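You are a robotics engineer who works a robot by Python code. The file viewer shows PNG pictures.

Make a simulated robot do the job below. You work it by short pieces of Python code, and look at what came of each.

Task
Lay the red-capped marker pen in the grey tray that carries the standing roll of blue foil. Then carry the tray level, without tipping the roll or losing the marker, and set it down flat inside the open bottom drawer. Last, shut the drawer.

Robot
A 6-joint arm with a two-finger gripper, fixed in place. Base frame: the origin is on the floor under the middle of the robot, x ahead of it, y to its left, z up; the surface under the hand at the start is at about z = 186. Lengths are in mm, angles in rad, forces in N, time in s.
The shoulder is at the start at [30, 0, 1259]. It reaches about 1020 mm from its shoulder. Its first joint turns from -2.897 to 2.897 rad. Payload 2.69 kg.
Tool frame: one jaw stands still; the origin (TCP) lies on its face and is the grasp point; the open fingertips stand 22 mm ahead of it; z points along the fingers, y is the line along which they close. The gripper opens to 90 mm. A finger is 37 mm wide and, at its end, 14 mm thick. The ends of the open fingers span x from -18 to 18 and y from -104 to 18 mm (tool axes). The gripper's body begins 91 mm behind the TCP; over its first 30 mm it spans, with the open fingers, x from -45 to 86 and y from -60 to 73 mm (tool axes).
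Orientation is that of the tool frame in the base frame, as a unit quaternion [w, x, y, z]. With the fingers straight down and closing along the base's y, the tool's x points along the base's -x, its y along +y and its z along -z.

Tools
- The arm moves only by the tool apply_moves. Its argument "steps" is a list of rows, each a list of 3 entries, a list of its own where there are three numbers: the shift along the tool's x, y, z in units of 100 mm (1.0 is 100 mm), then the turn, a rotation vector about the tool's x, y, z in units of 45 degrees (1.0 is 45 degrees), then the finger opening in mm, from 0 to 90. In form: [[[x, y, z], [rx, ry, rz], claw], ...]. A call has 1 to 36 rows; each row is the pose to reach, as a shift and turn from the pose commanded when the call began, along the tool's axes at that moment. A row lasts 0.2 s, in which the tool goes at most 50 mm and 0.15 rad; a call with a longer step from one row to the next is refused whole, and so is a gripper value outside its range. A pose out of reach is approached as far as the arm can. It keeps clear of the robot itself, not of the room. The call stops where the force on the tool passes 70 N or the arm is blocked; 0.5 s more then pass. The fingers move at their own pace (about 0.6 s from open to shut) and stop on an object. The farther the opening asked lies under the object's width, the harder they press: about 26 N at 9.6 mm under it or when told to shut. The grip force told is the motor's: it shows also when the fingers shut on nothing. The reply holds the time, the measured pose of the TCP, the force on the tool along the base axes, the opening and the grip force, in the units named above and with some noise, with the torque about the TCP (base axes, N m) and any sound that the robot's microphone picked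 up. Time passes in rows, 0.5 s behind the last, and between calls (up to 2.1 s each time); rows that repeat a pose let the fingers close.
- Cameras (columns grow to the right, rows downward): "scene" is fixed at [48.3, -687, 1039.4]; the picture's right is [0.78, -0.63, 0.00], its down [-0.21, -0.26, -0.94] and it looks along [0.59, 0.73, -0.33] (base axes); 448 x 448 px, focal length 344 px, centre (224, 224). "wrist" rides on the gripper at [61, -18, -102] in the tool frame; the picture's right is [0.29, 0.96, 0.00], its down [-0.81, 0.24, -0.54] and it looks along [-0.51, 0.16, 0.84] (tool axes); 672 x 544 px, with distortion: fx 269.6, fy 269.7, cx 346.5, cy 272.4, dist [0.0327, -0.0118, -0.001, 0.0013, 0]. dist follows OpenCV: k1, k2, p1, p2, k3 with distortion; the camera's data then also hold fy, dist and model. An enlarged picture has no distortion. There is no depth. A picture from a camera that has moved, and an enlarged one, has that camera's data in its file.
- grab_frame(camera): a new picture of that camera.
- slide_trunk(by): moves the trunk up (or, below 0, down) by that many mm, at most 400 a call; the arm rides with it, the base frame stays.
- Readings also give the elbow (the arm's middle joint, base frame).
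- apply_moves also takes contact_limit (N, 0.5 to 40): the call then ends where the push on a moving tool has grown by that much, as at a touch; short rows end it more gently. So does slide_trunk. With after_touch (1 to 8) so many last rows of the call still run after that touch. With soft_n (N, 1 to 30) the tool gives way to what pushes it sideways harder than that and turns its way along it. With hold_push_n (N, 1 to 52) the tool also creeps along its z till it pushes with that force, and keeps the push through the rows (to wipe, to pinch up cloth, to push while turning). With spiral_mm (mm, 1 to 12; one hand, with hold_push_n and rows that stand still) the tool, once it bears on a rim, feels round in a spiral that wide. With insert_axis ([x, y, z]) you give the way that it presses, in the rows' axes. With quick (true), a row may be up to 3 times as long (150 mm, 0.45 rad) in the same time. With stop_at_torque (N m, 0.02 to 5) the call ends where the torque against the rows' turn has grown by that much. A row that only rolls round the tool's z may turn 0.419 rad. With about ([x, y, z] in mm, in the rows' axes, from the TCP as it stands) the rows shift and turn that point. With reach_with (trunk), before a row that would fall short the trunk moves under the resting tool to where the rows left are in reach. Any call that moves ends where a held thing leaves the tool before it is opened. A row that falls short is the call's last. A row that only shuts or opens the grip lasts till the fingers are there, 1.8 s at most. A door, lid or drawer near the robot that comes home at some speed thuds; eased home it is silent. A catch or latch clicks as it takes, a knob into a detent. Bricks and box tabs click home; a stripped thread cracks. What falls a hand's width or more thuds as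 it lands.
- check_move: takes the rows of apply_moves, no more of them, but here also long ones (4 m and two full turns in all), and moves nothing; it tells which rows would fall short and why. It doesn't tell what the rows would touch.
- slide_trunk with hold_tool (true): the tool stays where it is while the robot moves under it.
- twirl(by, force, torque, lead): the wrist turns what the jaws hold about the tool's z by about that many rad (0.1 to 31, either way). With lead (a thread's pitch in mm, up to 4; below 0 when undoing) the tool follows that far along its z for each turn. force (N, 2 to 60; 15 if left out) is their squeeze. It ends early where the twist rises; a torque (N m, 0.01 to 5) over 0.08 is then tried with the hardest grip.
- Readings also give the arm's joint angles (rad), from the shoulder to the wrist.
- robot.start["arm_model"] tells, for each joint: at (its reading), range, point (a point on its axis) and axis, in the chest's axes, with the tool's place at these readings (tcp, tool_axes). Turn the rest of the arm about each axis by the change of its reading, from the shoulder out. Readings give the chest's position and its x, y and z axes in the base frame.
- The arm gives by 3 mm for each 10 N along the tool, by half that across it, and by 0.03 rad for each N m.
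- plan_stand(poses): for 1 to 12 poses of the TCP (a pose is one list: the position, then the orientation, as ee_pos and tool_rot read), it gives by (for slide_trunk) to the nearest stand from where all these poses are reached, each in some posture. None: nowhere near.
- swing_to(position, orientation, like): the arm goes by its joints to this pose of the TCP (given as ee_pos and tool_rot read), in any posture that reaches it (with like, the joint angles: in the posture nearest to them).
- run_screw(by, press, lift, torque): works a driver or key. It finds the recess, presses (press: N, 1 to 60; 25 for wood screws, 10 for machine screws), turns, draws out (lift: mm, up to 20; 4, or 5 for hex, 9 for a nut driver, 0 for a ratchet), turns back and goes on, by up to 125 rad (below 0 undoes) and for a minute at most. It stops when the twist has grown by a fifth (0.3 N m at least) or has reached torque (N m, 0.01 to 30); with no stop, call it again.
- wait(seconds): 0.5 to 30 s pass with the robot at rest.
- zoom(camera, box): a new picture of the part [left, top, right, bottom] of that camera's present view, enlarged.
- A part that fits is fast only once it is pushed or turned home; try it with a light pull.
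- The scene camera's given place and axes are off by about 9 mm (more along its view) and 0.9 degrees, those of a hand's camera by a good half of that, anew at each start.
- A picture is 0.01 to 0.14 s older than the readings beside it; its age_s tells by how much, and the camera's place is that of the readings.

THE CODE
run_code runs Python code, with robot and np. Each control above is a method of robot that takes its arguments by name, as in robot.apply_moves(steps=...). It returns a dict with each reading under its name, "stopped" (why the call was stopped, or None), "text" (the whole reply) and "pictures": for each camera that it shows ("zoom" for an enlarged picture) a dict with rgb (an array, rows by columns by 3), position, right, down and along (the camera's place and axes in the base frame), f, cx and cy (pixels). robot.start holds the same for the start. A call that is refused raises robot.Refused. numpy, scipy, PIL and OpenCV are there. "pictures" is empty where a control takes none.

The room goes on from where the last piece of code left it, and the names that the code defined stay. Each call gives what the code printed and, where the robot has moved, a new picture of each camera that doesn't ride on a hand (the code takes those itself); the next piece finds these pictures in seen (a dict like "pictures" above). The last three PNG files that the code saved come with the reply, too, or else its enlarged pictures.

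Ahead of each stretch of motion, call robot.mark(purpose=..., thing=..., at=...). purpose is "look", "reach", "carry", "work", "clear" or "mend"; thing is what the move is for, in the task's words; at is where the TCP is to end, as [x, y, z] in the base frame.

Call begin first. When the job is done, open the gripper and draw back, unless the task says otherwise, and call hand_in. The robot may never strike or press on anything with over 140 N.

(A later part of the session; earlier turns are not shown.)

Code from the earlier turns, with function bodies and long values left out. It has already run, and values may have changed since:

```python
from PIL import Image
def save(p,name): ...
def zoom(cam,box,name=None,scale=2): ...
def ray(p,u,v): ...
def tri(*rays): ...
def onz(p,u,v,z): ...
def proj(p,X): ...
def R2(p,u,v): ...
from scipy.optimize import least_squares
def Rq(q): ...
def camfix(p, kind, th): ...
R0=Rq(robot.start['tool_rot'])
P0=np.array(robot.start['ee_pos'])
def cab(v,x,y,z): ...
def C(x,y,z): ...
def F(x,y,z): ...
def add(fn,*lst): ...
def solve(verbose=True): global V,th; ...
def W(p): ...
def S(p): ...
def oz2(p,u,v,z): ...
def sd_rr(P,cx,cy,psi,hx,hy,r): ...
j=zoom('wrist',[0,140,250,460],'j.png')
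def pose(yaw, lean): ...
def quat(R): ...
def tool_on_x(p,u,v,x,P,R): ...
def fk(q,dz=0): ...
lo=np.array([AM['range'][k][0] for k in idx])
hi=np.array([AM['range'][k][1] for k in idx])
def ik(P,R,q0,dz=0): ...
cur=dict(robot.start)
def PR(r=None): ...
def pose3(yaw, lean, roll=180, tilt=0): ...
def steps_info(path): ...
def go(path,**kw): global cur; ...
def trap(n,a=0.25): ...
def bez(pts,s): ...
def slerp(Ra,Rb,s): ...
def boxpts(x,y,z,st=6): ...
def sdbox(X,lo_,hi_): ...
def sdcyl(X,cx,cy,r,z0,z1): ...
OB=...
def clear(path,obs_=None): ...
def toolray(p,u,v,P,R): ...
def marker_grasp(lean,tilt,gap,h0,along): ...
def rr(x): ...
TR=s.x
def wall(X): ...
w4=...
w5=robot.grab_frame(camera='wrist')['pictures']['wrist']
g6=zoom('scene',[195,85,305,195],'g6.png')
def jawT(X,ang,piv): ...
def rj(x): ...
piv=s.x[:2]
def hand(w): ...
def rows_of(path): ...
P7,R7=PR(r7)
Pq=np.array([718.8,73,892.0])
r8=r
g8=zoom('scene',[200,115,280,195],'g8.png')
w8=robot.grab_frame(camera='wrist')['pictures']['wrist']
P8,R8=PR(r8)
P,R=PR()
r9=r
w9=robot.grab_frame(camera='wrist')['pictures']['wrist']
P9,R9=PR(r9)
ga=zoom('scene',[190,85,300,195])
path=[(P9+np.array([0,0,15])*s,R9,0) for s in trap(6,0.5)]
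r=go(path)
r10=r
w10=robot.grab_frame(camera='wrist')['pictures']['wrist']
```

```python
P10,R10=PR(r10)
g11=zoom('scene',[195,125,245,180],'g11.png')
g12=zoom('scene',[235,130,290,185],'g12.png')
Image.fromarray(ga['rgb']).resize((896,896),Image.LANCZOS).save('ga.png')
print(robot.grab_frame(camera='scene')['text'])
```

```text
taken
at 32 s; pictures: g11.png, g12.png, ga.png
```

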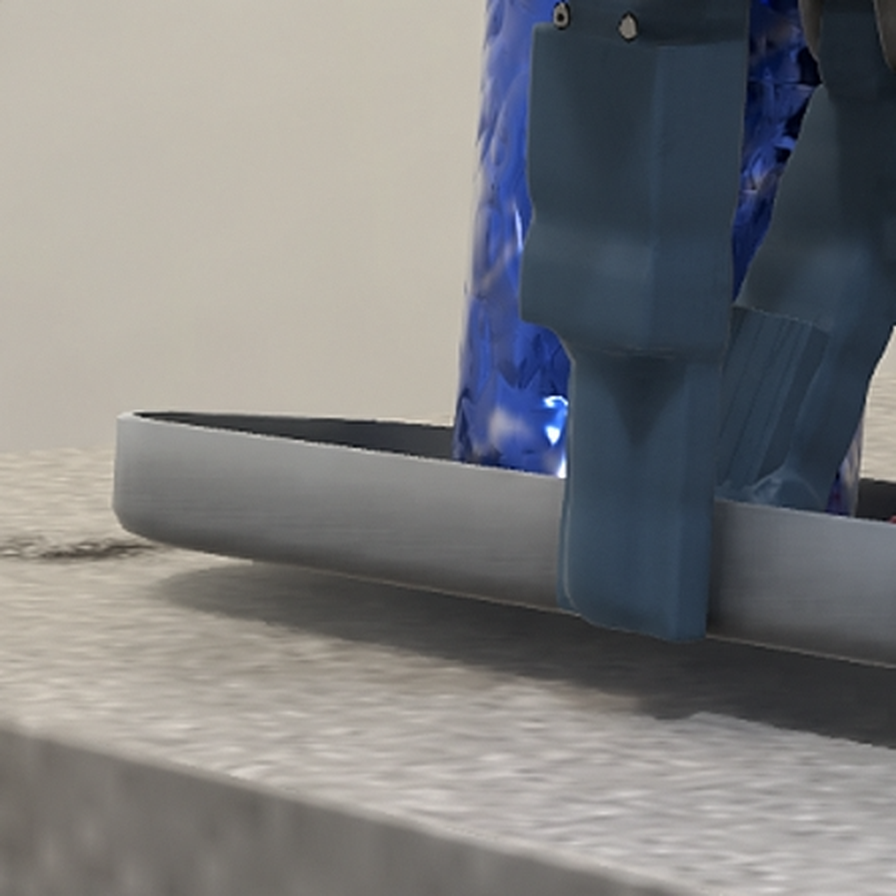

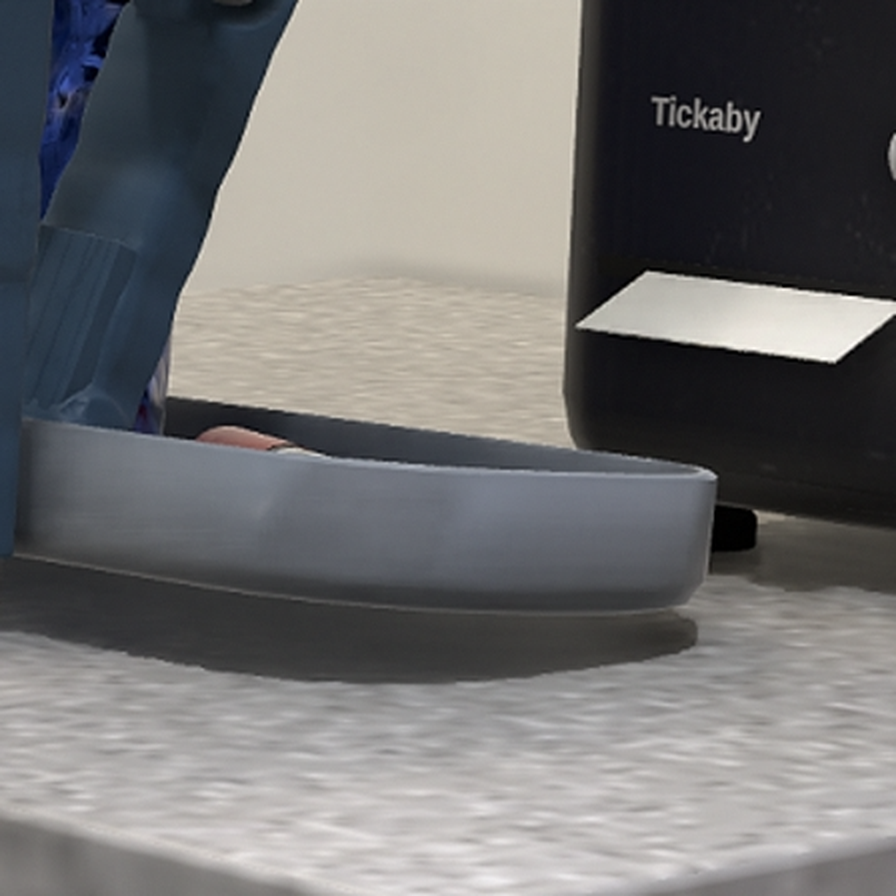

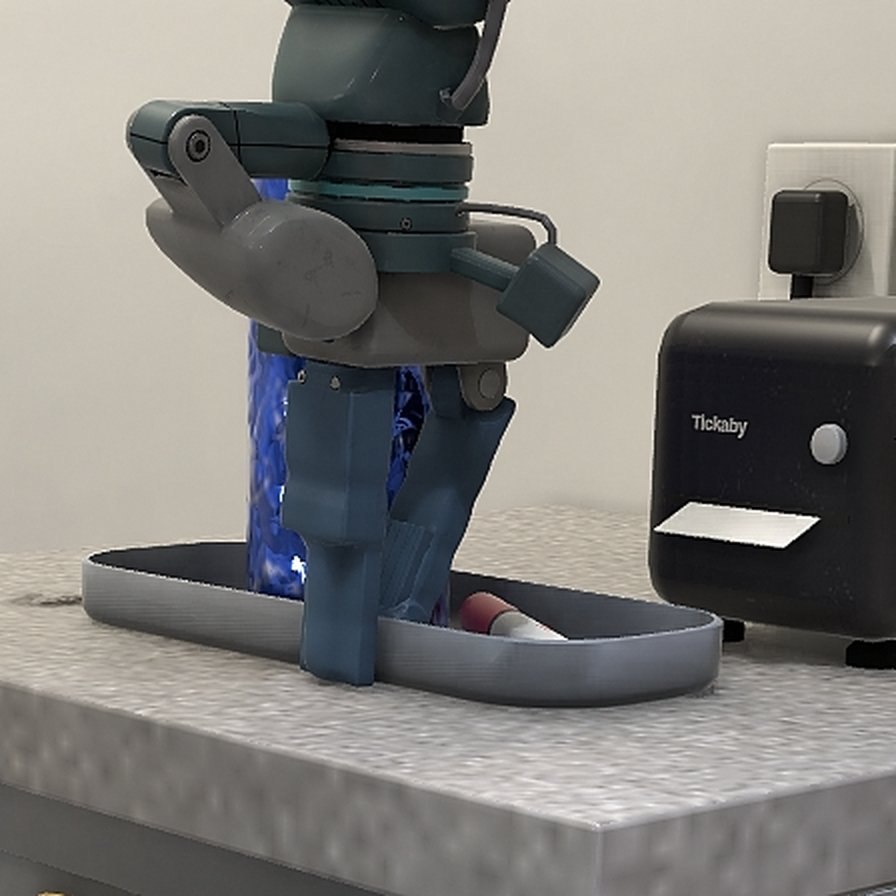

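```python
qc=np.array(cur['joint angles'])
for yaw in (90,80,70,100):
  for Pt in ([480,195],[490,230]):
    q=ik(np.array([720,125,896.]),pose3(90,50,0),[0.1,1.2,0,1.2,1.2,1.1,-2.4])[0]
    out=[]
    hi0,lo0=hi.copy(),lo.copy(); lo[-1]=-4
    for z,dz in [(930,0),(800,0),(700,0),(600,0),(212,-327)]:
        q,er=ik(np.array(Pt+[z],float),pose3(yaw,50,0),q,dz); out.append((round(q[6],2),round(er,1)))
    lo[:]=lo0
    print(yaw,Pt,out,q)
print(ik(np.array([720,125,896.]),pose3(90,50,0),[0.1,1.2,0,1.2,1.2,1.1,-2.4]))
q=ik(np.array([720,125,896.]),pose3(90,50,0),[0.1,1.2,0,1.2,-1.9,-1.1,0.7])[0]; print(q)
for z,dz in [(930,0),(800,0),(700,0),(600,0),(212,-327)]:
    q,er=ik(np.array([480,195,z],float),pose3(90,50,0),q,dz); print(q,round(er,1),fk(q,dz)[2][3])
print('camera corners',[(uv,[tool_on_x(S(g8),*uv,x,P8,R8).round(0) for x in xs]) for uv,xs in [((641,142),(62,68,74)),((711,50),(78,86)),((570,88),(50,60))]])
for uv in [(312,162),(273,312),(310,105),(240,70),(150,75),(50,95),(350,150)]:
    print(uv,[tool_on_x(W(j),*uv,x,P0,R0)[1:] for x in (14,16,18)])
```

```text
90 [480, 195] [(np.float64(-2.97), np.float64(0.0)), (np.float64(-3.11), np.float64(0.0)), (np.float64(-3.13), np.float64(0.0)), (np.float64(-3.05), np.float64(0.0)), (np.float64(-2.94), np.float64(0.0))] [-0.03  2.    0.    0.99  1.47  0.88 -2.94]
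90 [490, 230] [(np.float64(-2.93), np.float64(0.0)), (np.float64(-3.07), np.float64(0.0)), (np.float64(-3.08), np.float64(0.0)), (np.float64(-3.0), np.float64(0.0)), (np.float64(-2.89), np.float64(0.0))] [-0.1   2.01  0.    0.94  1.51  0.87 -2.89]
80 [480, 195] [(np.float64(-3.07), np.float64(0.0)), (np.float64(-3.22), np.float64(0.0)), (np.float64(-3.23), np.float64(0.0)), (np.float64(-3.17), np.float64(0.0)), (np.float64(-3.07), np.float64(0.0))] [-0.04  1.97  0.    1.11  1.74  0.86 -3.07]
80 [490, 230] [(np.float64(-3.03), np.float64(0.0)), (np.float64(-3.18), np.float64(0.0)), (np.float64(-3.19), np.float64(0.0)), (np.float64(-3.12), np.float64(0.0)), (np.float64(-3.02), np.float64(0.0))] [-0.12  1.98  0.    1.06  1.78  0.85 -3.02]
70 [480, 195] [(np.float64(-3.17), np.float64(0.0)), (np.float64(-3.3), np.float64(0.0)), (np.float64(-3.32), np.float64(0.0)), (np.float64(-3.26), np.float64(0.0)), (np.float64(-3.18), np.float64(0.0))] [-0.06  1.96  0.    1.21  2.    0.88 -3.18]
70 [490, 230] [(np.float64(-3.12), np.float64(0.0)), (np.float64(-3.26), np.float64(0.0)), (np.float64(-3.27), np.float64(0.0)), (np.float64(-3.21), np.float64(0.0)), (np.float64(-3.13), np.float64(0.0))] [-0.15  1.97  0.    1.17  2.06  0.87 -3.13]
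100 [480, 195] [(np.float64(-2.88), np.float64(0.0)), (np.float64(-3.01), np.float64(0.0)), (np.float64(-3.02), np.float64(0.0)), (np.float64(-2.94), np.float64(0.0)), (np.float64(-2.81), np.float64(0.0))] [-0.03  2.03  0.    0.84  1.23  0.94 -2.81]
100 [490, 230] [(np.float64(-2.84), np.float64(0.0)), (np.float64(-2.96), np.float64(0.0)), (np.float64(-2.97), np.float64(0.0)), (np.float64(-2.88), np.float64(0.0)), (np.float64(-2.75), np.float64(0.0))] [-0.1   2.05  0.    0.78  1.25  0.93 -2.75]
(array([ 0.08,  1.39,  0.  ,  1.  ,  1.  ,  1.13, -2.29]), np.float64(1.8601790737019375e-13))
[ 0.08  1.39  0.    1.   -2.14 -1.13  0.86]
[-0.03  0.99  0.    2.02 -1.65 -0.88  0.17] 0.0 [ 391.31   10.17 1448.88]
[-0.03  1.31  0.    1.81 -1.56 -0.87  0.03] 0.0 [ 432.48   11.34 1326.48]
[-0.03  1.55  0.    1.58 -1.55 -0.87  0.01] 0.0 [ 436.76   11.46 1227.  ]
[-0.03  1.81  0.    1.26 -1.6  -0.87  0.09] 0.0 [ 414.87   10.84 1123.81]
[-0.03  2.    0.    0.99 -1.67 -0.88  0.2 ] 0.0 [383.71   9.95 728.95]
camera corners [((641, 142), [array([  62.,  -29., -102.]), array([  68.,  -23., -102.]), array([  74.,  -17., -103.])]), ((711, 50), [array([  78.,  -34., -125.]), array([  86.,  -26., -126.])]), ((570, 88), [array([  50.,  -15., -114.]), array([  60.,   -5., -115.])])]
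(312, 162) [array([-89.55,  -5.79]), array([-86.39,  -9.59]), array([-83.23, -13.38])]
(273, 312) [array([-72.89, -32.25]), array([-70.4 , -34.99]), array([-67.91, -37.72])]
(310, 105) [array([-99.34,   7.24]), array([-95.79,   2.93]), array([-92.24,  -1.39])]
(240, 70) [array([-109.58,   11.38]), array([-105.62,    6.9 ]), array([-101.66,    2.42])]
(150, 75) [array([-112.31,    3.97]), array([-108.24,   -0.21]), array([-104.18,   -4.4 ])]
(50, 95) [array([-112.25,   -6.19]), array([-108.18,   -9.97]), array([-104.12,  -13.74])]
(350, 150) [array([-89.46,  -0.98]), array([-86.31,  -4.97]), array([-83.15,  -8.95])]
at 32 s; pictures: none, as the robot has not moved
```

```python
robot.mark(purpose='mend',thing='grey tray',at=[719,73,893])
path=[(P10+np.array([0,0,-14.2])*s,R10,0) for s in trap(6,0.5)]
r=go(path)
P,R=PR()
r=go([(P,R,16),(P+[-1.5,0,0.5],R,16)]); r11=r
w11=robot.grab_frame(camera='wrist')['pictures']['wrist']
Image.fromarray(w11['rgb']).resize((1344,1088),Image.LANCZOS).save('w11.png')
g13=zoom('scene',[190,85,300,195],'g13.png')
# plan the wrist turn-over in free air
def hand(w):
    ang=-np.radians(np.interp(w,[0,15.2,35.8,90],[-9,0,12,43.2]))
    # moving jaw outline at opening 15.2 (y,z)
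    ol=np.array([(-14.5,6),(-16,13),(-22,16.5),(-31,12),(-35,4),(-44,-30),(-63,-85),(-48,-100),(-34,-85),(-30,-33),(-24.5,-33),(-17.5,-4),(-14.5,6)],float)
    ol=np.concatenate([np.linspace(u,v,8) for u,v in zip(ol[:-1],ol[1:])])
    mv=np.array([[x,y,z] for x in np.linspace(-17,17,7) for y,z in ol]); mv=jawT(mv,ang,piv)
    t=np.linspace(0,2*np.pi,24); lk=np.array([[rr_*np.cos(k_),rr_*np.sin(k_),z] for k_ in t for z,rr_ in [(-140,35),(-160,35),(-180,38),(-200,48),(-220,52),(-240,52),(-260,52),(-280,48)]])
    cam=np.array([[x,y,z] for y in (-40,-20,0) for x,z in [(30,-120),(50,-112),(68,-100),(86,-121),(70,-138),(60,-150)]],float)
    return dict(fix=np.r_[boxpts((-16,16),(0,11),(-25,22),3),boxpts((-18,18),(0,22),(-91,-25))],mov=mv,
      body=np.r_[boxpts((-26,26),(-64,25),(-140,-88),8),boxpts((-50,-20),(-14,16),(-145,-91),8)],cam=cam,
      link=lk,brk=np.r_[boxpts((-35,35),(20,78),(-135,-95),8),boxpts((-18,18),(20,103),(-180,-130),8)])
LAM=53; Rc=pose3(90,LAM,0)
for Pa_,Pb_ in [([600,50,960],[600,50,960]),([630,40,970],[620,50,965]),([650,40,980],[650,40,975])]:
    qa=ik(np.array(Pa_,float),pose3(90,10,0),cur['joint angles'])[0]; qb=ik(np.array(Pb_,float),Rc,[0.1,1.2,0,1.2,-1.9,-1.1,0.7])[0]
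    pj=[fk(qa+(qb-qa)*s)[:2]+(90,) for s in np.linspace(0,1,15)]
    print(qa,qb,clear(pj)); print(np.array([p[0] for p in pj]).round(0).T)
```

```text
t: 33.6
ee_pos: [719.0, 74.0, 894.2]
tool_rot: [-0.028, 0.708, -0.705, -0.026]
contact_force: [-0.2, 0.1, -6.5]
ft_torque: [0.12, 0.26, 0.15]
width: 2.6
gripper_force: 23.6
joint angles: [-0.08, 1.194, 0.0, 1.159, 0.11, 0.778, -1.576]
elbow: [419.3, 31.9, 1371.2]
joints allow a turn about the tool's z of: [4.538, -1.396]
trunk travel left (down, up): [-327.0, 213.0]
chest position: [5.7, 0.4, 1257.9]
chest axes: [[1.0, 0.0, -0.0049], [0.0, 1.0, -0.0004], [0.0049, 0.0004, 1.0]]
t: 34.6
ee_pos: [717.4, 73.5, 894.9]
tool_rot: [-0.024, 0.709, -0.704, -0.021]
contact_force: [-0.6, 0.0, 0.2]
ft_torque: [0.0, -0.04, 0.0]
width: 16.1
gripper_force: 0.1
joint angles: [-0.084, 1.192, 0.0, 1.161, 0.091, 0.777, -1.559]
elbow: [421.3, 31.5, 1373.5]
joints allow a turn about the tool's z of: [4.538, -1.396]
trunk travel left (down, up): [-327.0, 213.0]
chest position: [5.1, 0.6, 1258.6]
chest axes: [[1.0, 0.0, -0.0042], [0.0, 1.0, -0.0003], [0.0042, 0.0003, 1.0]]
[-0.02  0.87  0.    1.71  0.32  0.58 -1.82] [ 0.24  1.08  0.    1.58 -2.1  -1.11  0.53] {'roll': (46.8, 'mov', 13), 'printer': (41.5, 'mov', 8), 'counter': (56.2, 'fix', 2), 'cab': (94.3, 'fix', 2), 'handles': (139.1, 'fix', 13), 'shelf': (176.2, 'cam', 7), 'tray': (42.7, 'fix', 5), 'paper': (78.9, 'fix', 8)}
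[[600. 625. 653. 681. 708. 731. 749. 760. 763. 757. 741. 716. 683. 644.
  600.]
 [ 50.  14. -15. -36. -48. -51. -46. -34. -18.   1.  19.  36.  47.  53.
   50.]
 [960. 952. 949. 950. 955. 960. 966. 970. 973. 974. 973. 970. 966. 962.
  960.]]
[ 0.    0.9   0.    1.59  0.29  0.67 -1.8 ] [ 0.23  1.1   0.    1.5  -2.11 -1.14  0.59] {'roll': (41.6, 'mov', 13), 'printer': (36.4, 'mov', 5), 'counter': (65.8, 'fix', 2), 'cab': (103.8, 'fix', 2), 'handles': (143.8, 'fix', 14), 'shelf': (157.1, 'cam', 7), 'tray': (48.7, 'fix', 3), 'paper': (59.4, 'fix', 8)}
[[630. 656. 684. 713. 740. 764. 782. 793. 795. 787. 770. 743. 708. 667.
  620.]
 [ 40.   2. -28. -50. -62. -65. -59. -46. -28.  -7.  14.  32.  46.  52.
   50.]
 [970. 961. 959. 961. 966. 973. 979. 984. 986. 986. 984. 979. 974. 969.
  965.]]
[ 0.    0.92  0.    1.52  0.27  0.72 -1.77] [ 0.24  1.13  0.    1.38 -2.15 -1.19  0.67] {'roll': (39.2, 'fix', 12), 'printer': (21.0, 'fix', 8), 'counter': (77.1, 'fix', 2), 'cab': (115.1, 'fix', 2), 'handles': (156.2, 'fix', 14), 'shelf': (141.8, 'link', 14), 'tray': (54.8, 'fix', 2), 'paper': (54.4, 'fix', 9)}
[[ 650.  679.  711.  743.  773.  798.  818.  830.  832.  824.  806.  778.
   742.  698.  650.]
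 [  40.   -0.  -33.  -56.  -69.  -72.  -66.  -52.  -33.  -11.   10.   28.
    40.   45.   40.]
 [ 980.  972.  970.  974.  982.  991.  999. 1005. 1009. 1008. 1005.  998.
   990.  982.  975.]]
at 35 s; pictures: scene, w11.png, g13.png
```

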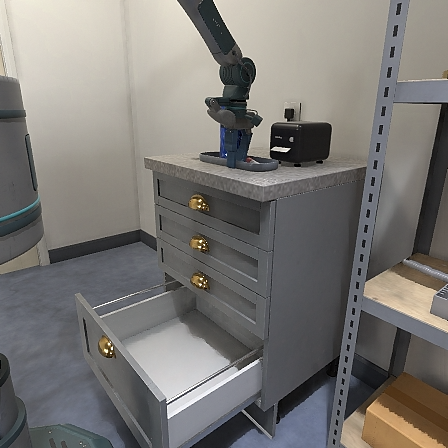

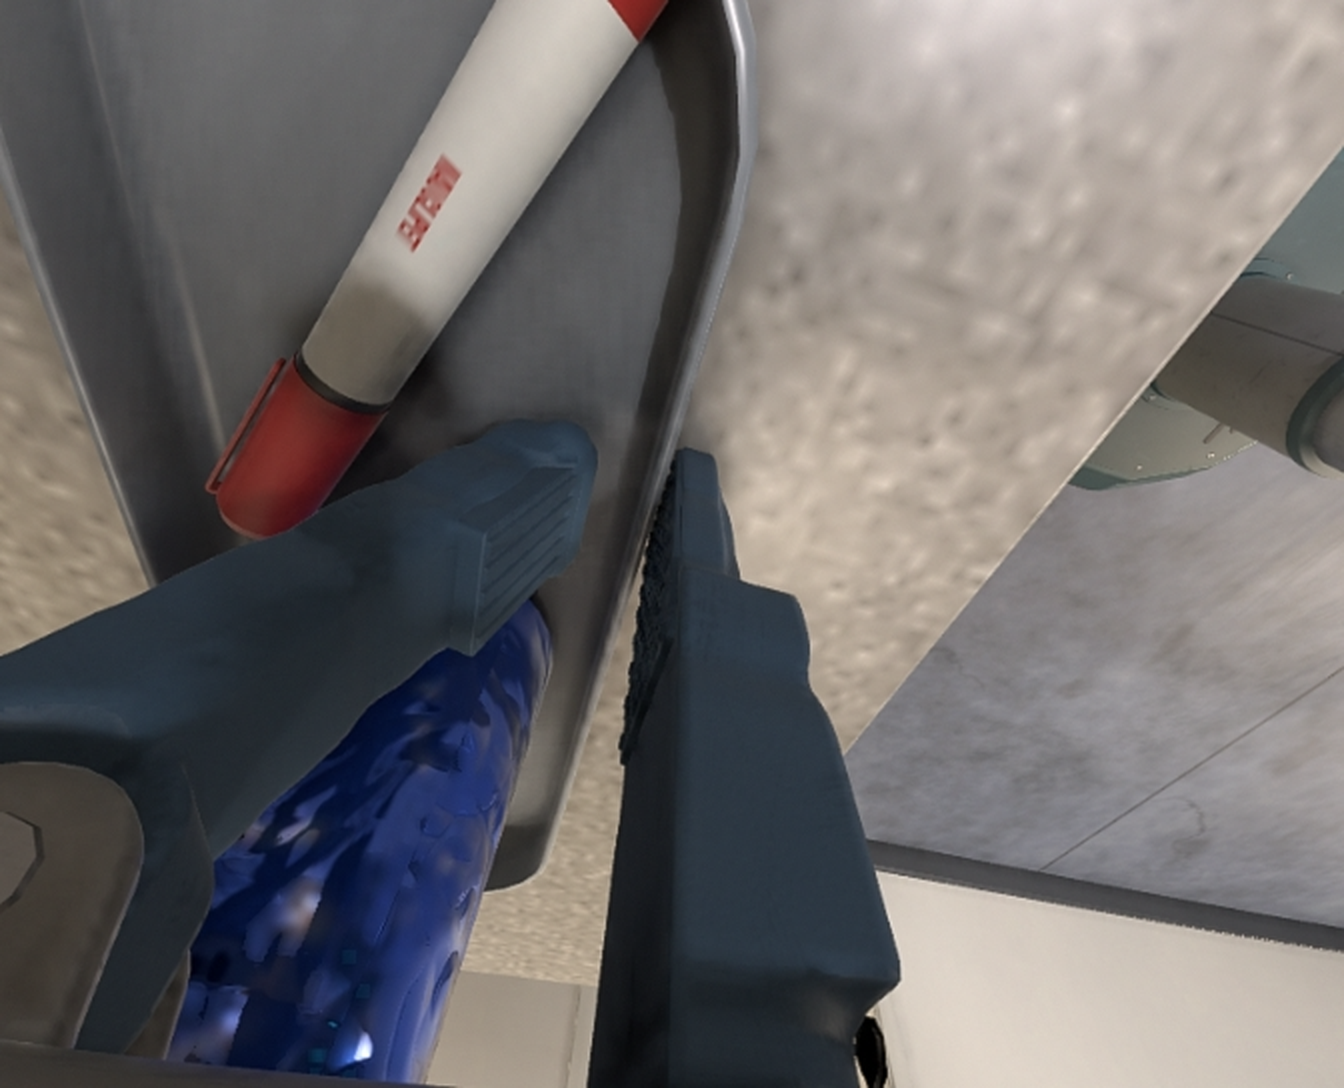

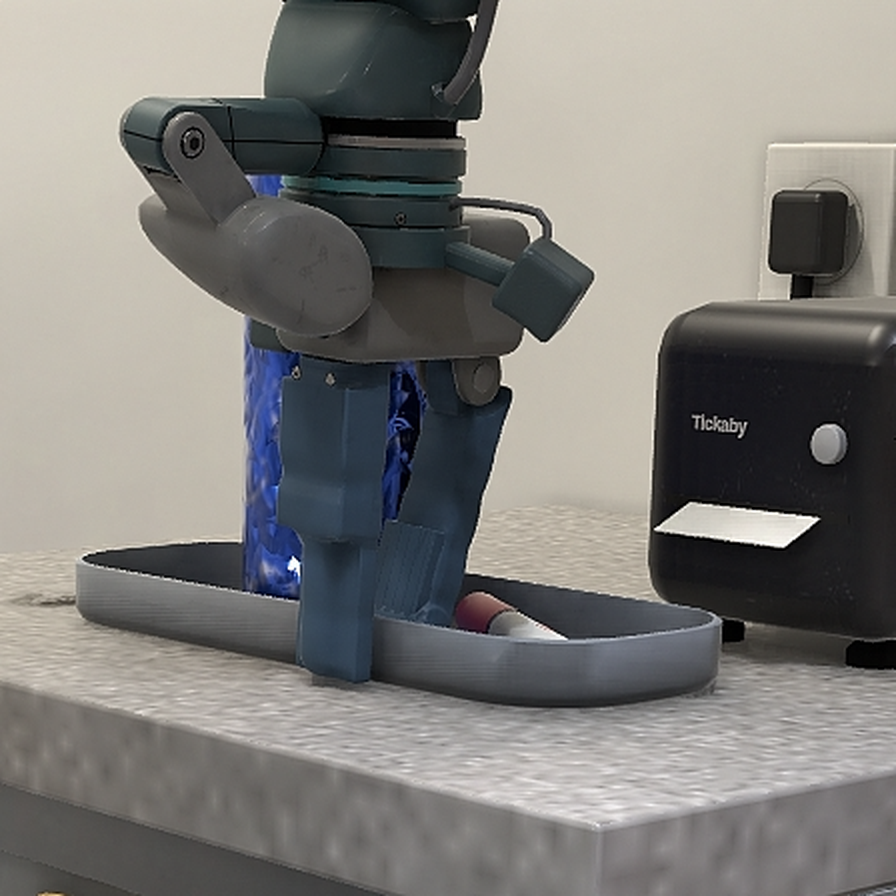

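```python
P11,R11=PR(r11)
Pa_=np.array([575,35,970.]); Pb_=np.array([600,10,965.]); Ra_=pose3(90,4,0)
path=[(bez([P11,P11+[0,-3,60],P11+[-5,-15,80],Pa_],s),slerp(R11,Ra_,s),16 if s<0.55 else 90) for s in trap(12,0.3)]
print(steps_info(path),clear(path[4:]),[ (p.round(0),w) for p,_,w in path[:6]])
qa=ik(Pa_,Ra_,cur['joint angles'])[0]; qb=ik(Pb_,Rc,[0.1,1.2,0,1.2,-1.9,-1.1,0.7])[0]
pj=[fk(qa+(qb-qa)*s)[:2]+(90,) for s in np.linspace(0,1,15)]
cl=clear(pj); print(qa,qb,cl)
if min(v[0] for v in cl.values())>40:
    robot.mark(purpose='mend',thing='grey tray',at=[600,10,965])
    r=go(path)
    r=robot.swing_to(position=[float(x) for x in Pb_],orientation=[float(x) for x in quat(Rc)],like=[float(x) for x in qb]); cur=r; r12=r; print(r['text'])
    w12=robot.grab_frame(camera='wrist')['pictures']['wrist']
    Image.fromarray(w12['rgb']).resize((1344,1088),Image.LANCZOS).save('w12.png')
    g14=zoom('scene',[170,50,310,190],'g14.png')
```

```text
(np.float64(32.1), 0.001) {'roll': (13.8, 'body', 0), 'printer': (80.1, 'mov', 2), 'counter': (54.9, 'fix', 0), 'cab': (92.9, 'fix', 0), 'handles': (135.0, 'fix', 0), 'shelf': (268.4, 'cam', 2), 'tray': (31.8, 'fix', 0), 'paper': (72.3, 'mov', 2)} [(array([717.,  73., 896.]), 16), (array([717.,  73., 904.]), 16), (array([717.,  72., 918.]), 16), (array([714.,  69., 934.]), 16), (array([708.,  66., 947.]), 16), (array([698.,  62., 957.]), 16)]
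[-0.03  0.81  0.    1.8   0.14  0.53 -1.66] [ 0.31  1.09  0.    1.54 -2.16 -1.16  0.54] {'roll': (78.1, 'fix', 10), 'printer': (53.1, 'mov', 9), 'counter': (69.9, 'fix', 2), 'cab': (108.7, 'fix', 2), 'handles': (157.3, 'fix', 13), 'shelf': (166.1, 'link', 14), 'tray': (54.9, 'fix', 11), 'paper': (90.3, 'fix', 8)}
t: 37.4
ee_pos: [575.3, 35.6, 968.9]
tool_rot: [0.023, -0.705, 0.708, 0.026]
contact_force: [0.4, 0.5, 0.5]
ft_torque: [0.04, 0.02, 0.01]
width: 90.1
gripper_force: 0.1
joint angles: [-0.035, 0.801, 0.0, 1.812, 0.14, 0.531, -1.653]
elbow: [347.0, 11.9, 1510.1]
joints allow a turn about the tool's z of: [4.538, -1.222]
trunk travel left (down, up): [-327.0, 213.0]
chest position: [4.1, 1.2, 1258.6]
chest axes: [[1.0, 0.0, -0.0035], [0.0, 1.0, -0.0001], [0.0035, 0.0001, 1.0]]
t: 41.5
ee_pos: [599.8, 10.5, 964.3]
tool_rot: [0.317, -0.632, 0.634, 0.314]
contact_force: [-0.5, 0.7, 0.1]
ft_torque: [0.0, -0.02, 0.02]
width: 90.1
gripper_force: 0.1
joint angles: [0.307, 1.072, 0.0, 1.559, -2.15, -1.148, 0.531]
elbow: [386.8, -114.6, 1417.6]
trunk travel left (down, up): [-327.0, 213.0]
chest position: [4.4, -1.0, 1257.3]
chest axes: [[1.0, 0.0, -0.0038], [0.0, 1.0, 0.0009], [0.0038, -0.0009, 1.0]]
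at 42 s; pictures: scene, w12.png, g14.png
```

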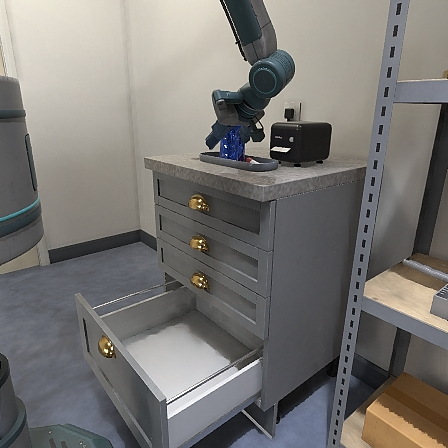

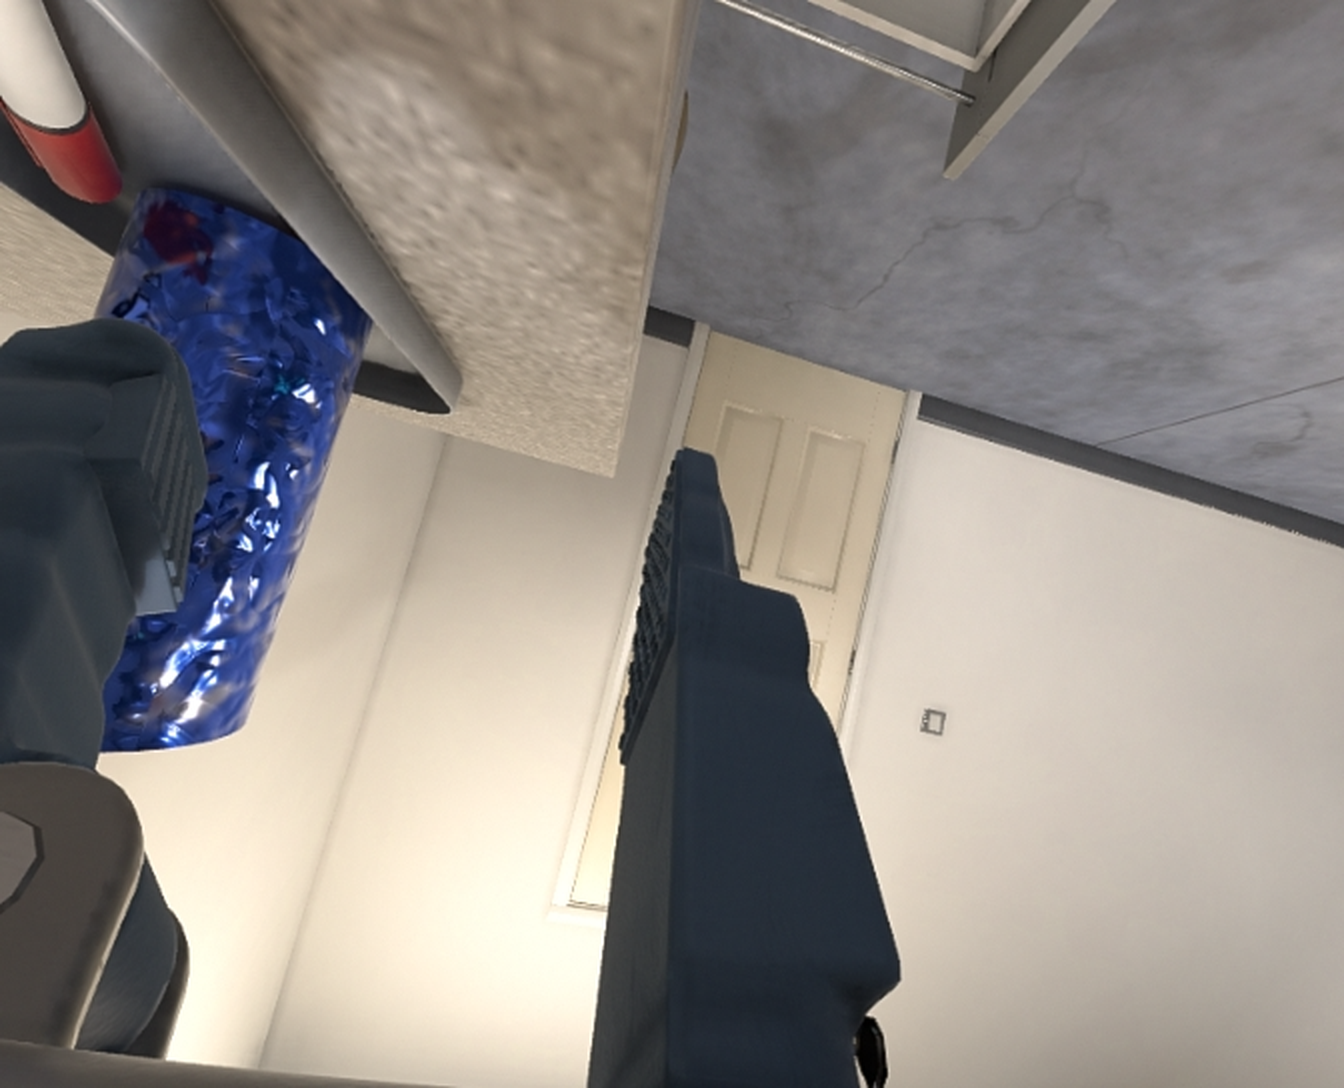

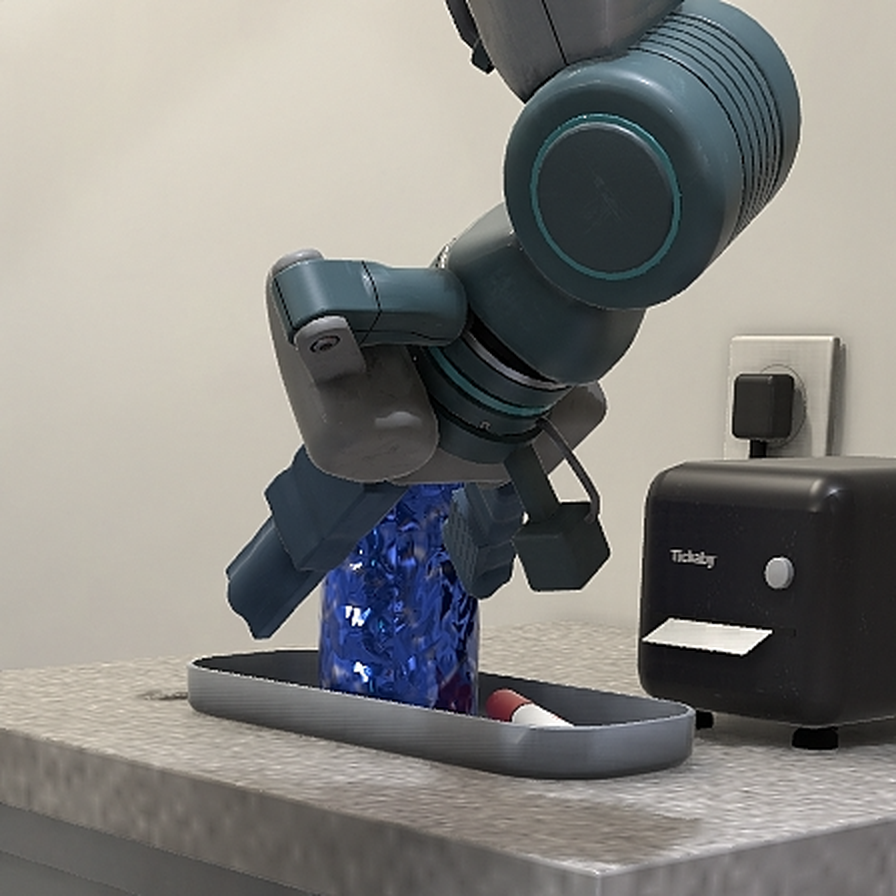

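```python
P12,R12=PR(r12)
nw=np.array([oz2(W(w11),u,v,894.4)[:2] for u,v in [(754,160),(722,285),(690,410),(660,500),(610,665),(580,755),(551,850)]]); print(nw.T)
fw=np.array([oz2(W(w11),u,v,894.4)[:2] for u,v in [(0,160),(50,310),(100,455),(147,585)]]); print(fw.T)
print('slopes',np.degrees(np.polyfit(nw[1:,1],nw[1:,0],1)[0]),np.degrees(np.polyfit(fw[:,1],fw[:,0],1)[0]))
def fitroll(L,r=None):
    rays=[R2(p,u,v) for p,u,v in L]
    def rs(x): return [abs((x[0]-o[0])*dd[1]-(x[1]-o[1])*dd[0])/np.hypot(*dd[:2])-(r or x[2]) for o,dd in rays]
    s=least_squares(rs,[772,141,39]); return s.x,s.fun
print(fitroll([(W(w12),372,325),(W(w12),310,525),(W(w12),245,725),(W(w12),138,200),(W(w12),98,305),(S(g14),319,670),(S(g14),478,690)]))
print('before',fitroll([(W(w5),245,0),(W(w5),335,228),(W(w5),728,0),(W(w5),640,255),(S(g6),209,580),(S(g6),211,115),(S(g6),423,115),(W(w4),285,0),(W(w4),725,0)]))
print('roll top',[tri(R2(W(w12),245,725),(np.array([737,149.,0]),np.array([0,0,1.])))],'bottom',tri(R2(W(w12),142,192),(np.array([806,116.,0]),np.array([0,0,1.]))))
print('cam corners',[(uv,[(lambda X:(X-P12).round(0))((lambda o,dd:o+dd*(x-o[0])/dd[0])(*R2(S(g14),*uv))) for x in xs]) for uv,xs in [((532,591),(602,608)),((583,590),(630,638)),((610,555),(630,640)),((262,638),(594,))]])
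```

```text
[[721.57 720.61 719.36 719.6  718.92 719.15 718.55]
 [  1.81  18.76  40.75  61.5  114.74 157.47 220.21]]
[[829.39 829.34 829.59 829.59]
 [ 35.38  57.7   86.52 122.17]]
slopes -0.44037283307141156 0.16830125071425248
(array([774.77, 139.88,  39.72]), array([-0.03,  0.12, -0.12, -0.23,  0.06,  0.03,  0.17]))
before (array([777.58, 139.25,  39.64]), array([ 0.46,  0.21, -0.55,  0.04,  0.05, -0.02, -0.1 , -0.68,  0.6 ]))
roll top [(array([ 736.27,  149.35, 1066.37]), [0.8111562003363659, 0.811156200336406])] bottom (array([806.01, 116.  , 874.99]), [0.0075494115617726195, 0.00754941156183219])
cam corners [((532, 591), [array([   2., -141.,    5.]), array([   8., -135.,    4.])]), ((583, 590), [array([  30., -139.,    4.]), array([  38., -131.,    2.])]), ((610, 555), [array([  30., -151.,   17.]), array([  40., -142.,   16.])]), ((262, 638), [array([ -6.,   5., -25.])])]
at 42 s; pictures: none, as the robot has not moved
```

```python
OB['roll']=lambda X:sdcyl(X,774.8,139.9,39.7,870,1073)
TR[0]=774.4; TR[1]=118.7
def segd(X,A,B,r):
    t=np.clip((X-A)@(B-A)/((B-A)@(B-A)),0,1); return np.linalg.norm(X-A-t[:,None]*(B-A),axis=1)-r
mA=oz2(W(w11),268,512,883); mB=oz2(W(w11),640,5,882); print(mA,mB)
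mB=mA+(mB-mA)/np.linalg.norm(mB-mA)*128
OB['marker']=lambda X:segd(X,mA,mB,9.7)
for y in (95,100,105,110): print(y,clear([(np.array([717,y,914.]),Rc,90)]))
Ps=np.array([716.5,100,914.])
path=[(bez([P12,[680,10,955],[716.5,30,940],[716.5,70,925],Ps],s),slerp(R12,Rc,s),90) for s in trap(14,0.35)]
cl=clear(path); print(steps_info(path),cl)
chk=robot.check_move(steps=rows_of(path+[(np.array([719,135,896.]),Rc,90)]))['text']; print(chk)
if cl['roll'][0]>2.5 and cl['tray'][0]>1 and cl['marker'][0]>2 and chk.startswith('every'):
    robot.mark(purpose='reach',thing='grey tray',at=[717,104,914])
    r=go(path); r13=r
    w13=robot.grab_frame(camera='wrist')['pictures']['wrist']
    Image.fromarray(w13['rgb']).resize((1344,1088),Image.LANCZOS).save('w13.png')
    g15=zoom('scene',[190,85,300,195],'g15.png')
```

```text
[807.4  100.88 883.  ] [743.04 -10.32 882.  ]
95 {'roll': (7.9, 'mov', 0), 'printer': (44.6, 'mov', 0), 'counter': (19.0, 'fix', 0), 'cab': (57.0, 'fix', 0), 'handles': (104.3, 'fix', 0), 'shelf': (151.3, 'link', 0), 'tray': (2.2, 'fix', 0), 'paper': (37.0, 'mov', 0), 'marker': (8.5, 'mov', 0)}
100 {'roll': (4.6, 'mov', 0), 'printer': (44.6, 'mov', 0), 'counter': (19.0, 'fix', 0), 'cab': (57.0, 'fix', 0), 'handles': (104.3, 'fix', 0), 'shelf': (156.0, 'link', 0), 'tray': (2.2, 'fix', 0), 'paper': (39.7, 'mov', 0), 'marker': (7.0, 'mov', 0)}
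105 {'roll': (1.7, 'mov', 0), 'printer': (44.6, 'mov', 0), 'counter': (19.0, 'fix', 0), 'cab': (57.0, 'fix', 0), 'handles': (104.3, 'fix', 0), 'shelf': (160.7, 'link', 0), 'tray': (2.2, 'fix', 0), 'paper': (42.5, 'mov', 0), 'marker': (5.9, 'mov', 0)}
110 {'roll': (-1.0, 'mov', 0), 'printer': (44.6, 'mov', 0), 'counter': (19.0, 'fix', 0), 'cab': (57.0, 'fix', 0), 'handles': (104.3, 'fix', 0), 'shelf': (165.4, 'link', 0), 'tray': (2.2, 'fix', 0), 'paper': (45.3, 'mov', 0), 'marker': (6.1, 'mov', 0)}
(np.float64(23.6), 0.001) {'roll': (4.2, 'mov', 13), 'printer': (45.1, 'mov', 10), 'counter': (19.0, 'fix', 13), 'cab': (57.0, 'fix', 13), 'handles': (104.0, 'fix', 13), 'shelf': (108.0, 'link', 5), 'tray': (2.7, 'fix', 11), 'paper': (30.9, 'mov', 9), 'marker': (6.8, 'mov', 13)}
every row is in reach
t: 45.2
ee_pos: [716.7, 98.7, 914.6]
tool_rot: [-0.313, 0.633, -0.633, -0.318]
contact_force: [-0.7, 0.7, -0.9]
ft_torque: [-0.04, 0.0, -0.03]
width: 90.1
gripper_force: 0.0
joint angles: [0.131, 1.353, 0.0, 1.037, -2.124, -1.196, 0.815]
elbow: [427.8, -52.1, 1309.5]
joints allow a turn about the tool's z of: [2.094, -3.84]
trunk travel left (down, up): [-327.0, 213.0]
chest position: [4.9, -0.2, 1258.4]
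chest axes: [[1.0, 0.0, -0.0043], [0.0, 1.0, 0.0004], [0.0043, -0.0004, 1.0]]
at 45 s; pictures: scene, w13.png, g15.png
```

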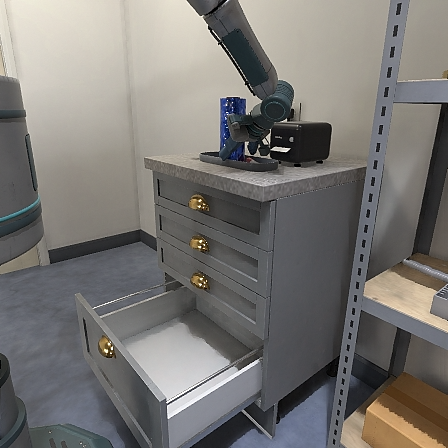

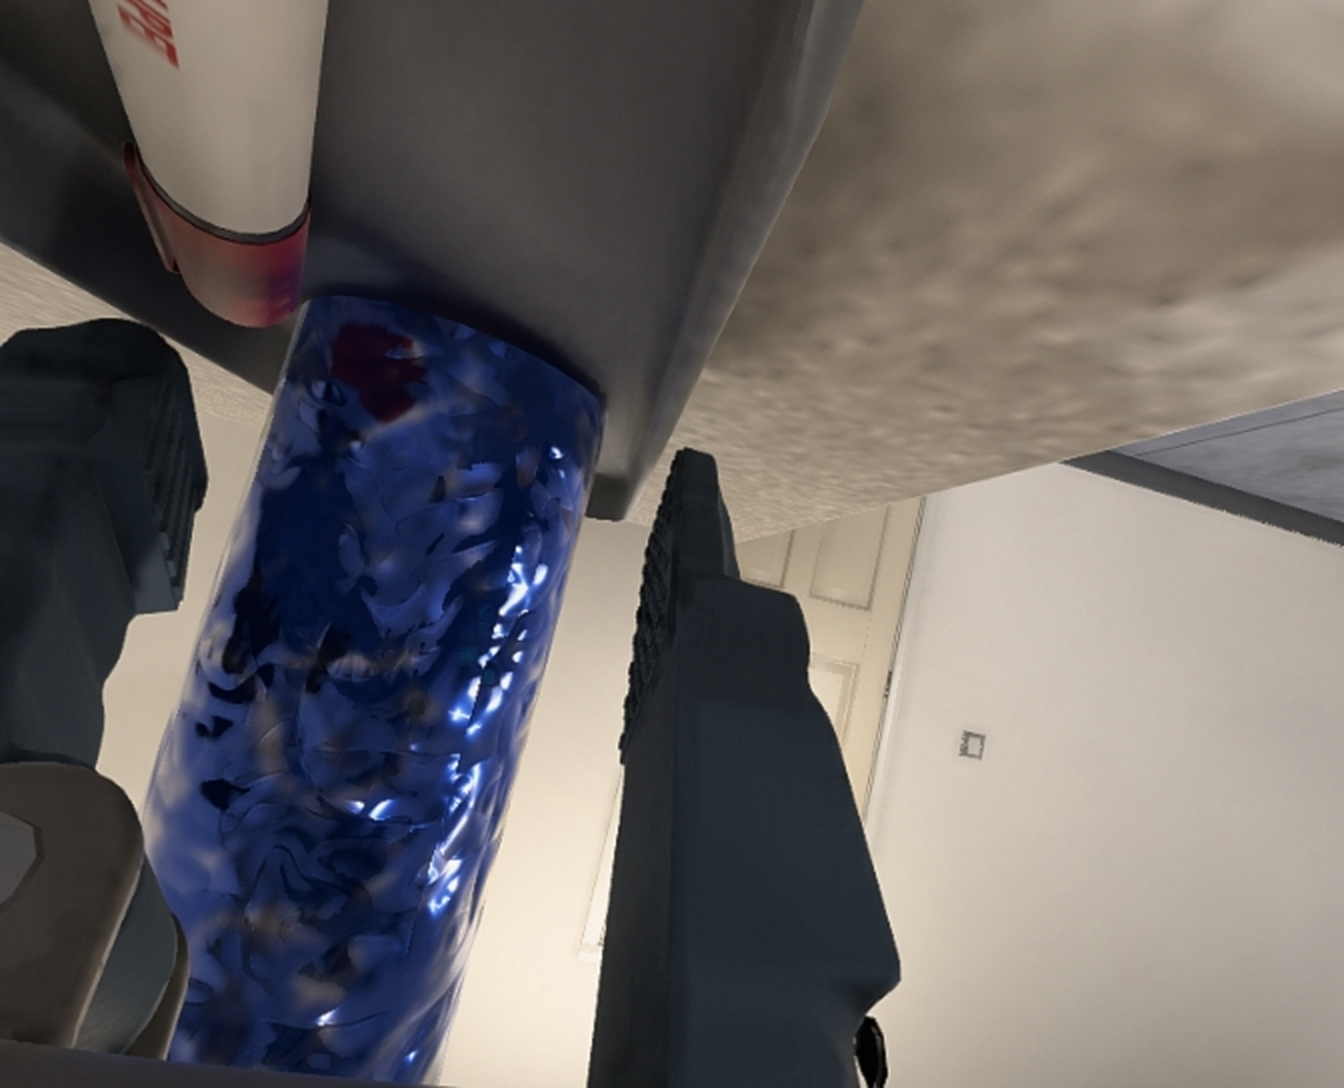

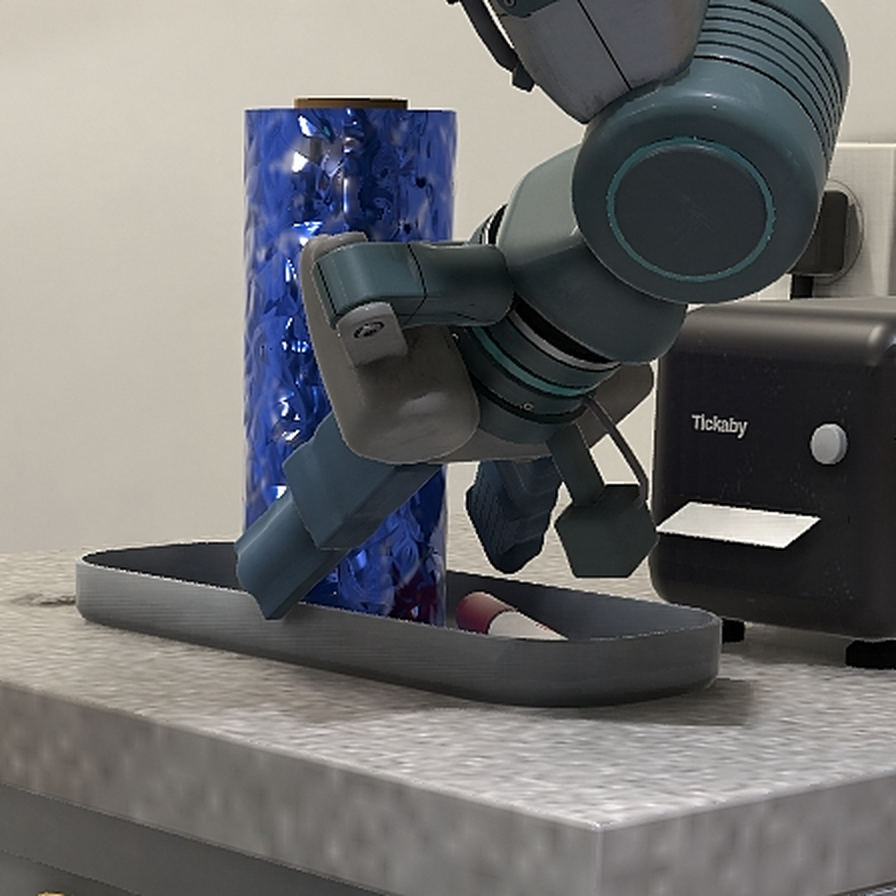

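```python
P13,R13=PR(r13)
print(fitroll([(W(w13),303,305),(W(w13),230,540),(W(w13),150,790),(W(w13),607,402),(W(w13),540,690),(W(w13),445,1070)],39.7))
print(fitroll([(W(w13),303,305),(W(w13),230,540),(W(w13),150,790),(W(w13),607,402),(W(w13),540,690),(W(w13),445,1070),(S(g15),245,115),(S(g15),457,115),(S(g15),446,610)]))
print('near wall',np.array([oz2(W(w13),u,v,894.4)[:2] for u,v in [(862,0),(790,195),(720,340),(680,420),(640,493)]]).T)
print('far wall',np.array([oz2(W(w13),u,v,894.4)[:2] for u,v in [(0,240),(120,312),(272,393)]]).T)
robot.mark(purpose='work',thing='roll of blue foil',at=[718,106,911])
Pn=np.array([718.2,106,911.])
path=[(P13+(Pn-P13)*s,R13,90) for s in (0.3,0.75,1)]+[(Pn,R13,w) for w in (87,84,81,78,75,75)]
r=go(path); r14=r
w14=robot.grab_frame(camera='wrist')['pictures']['wrist']
Image.fromarray(w14['rgb']).resize((1344,1088),Image.LANCZOS).save('w14.png')
g16=zoom('scene',[190,85,300,195],'g16.png')
```

```text
(array([774.01, 140.09,  39.  ]), array([ 0.32, -0.05, -0.31, -1.42,  0.35,  1.03]))
(array([773.54, 138.28,  39.38]), array([ 0.13, -0.23, -0.49, -1.47,  0.27,  0.94,  0.24, -0.08,  0.68]))
near wall [[720.37 719.12 718.74 718.46 718.8 ]
 [  3.13  16.73  41.78  75.24 161.17]]
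far wall [[833.   834.68 830.35]
 [ 83.92 109.85 156.07]]
t: 48.2
ee_pos: [716.9, 107.4, 910.0]
tool_rot: [-0.312, 0.633, -0.633, -0.318]
contact_force: [1.6, -1.6, 0.5]
mean force: [0.02, -1.24, 0.32]
ft_torque: [0.0, 0.05, -0.08]
width: 75.3
gripper_force: 1.1
joint angles: [0.119, 1.361, 0.0, 1.028, -2.121, -1.189, 0.822]
elbow: [432.6, -48.7, 1302.4]
joints allow a turn about the tool's z of: [2.094, -3.84]
trunk travel left (down, up): [-327.0, 213.0]
chest position: [5.0, -0.3, 1258.3]
chest axes: [[1.0, 0.0, -0.0044], [0.0, 1.0, 0.0005], [0.0044, -0.0005, 1.0]]
at 48 s; pictures: scene, w14.png, g16.png
```

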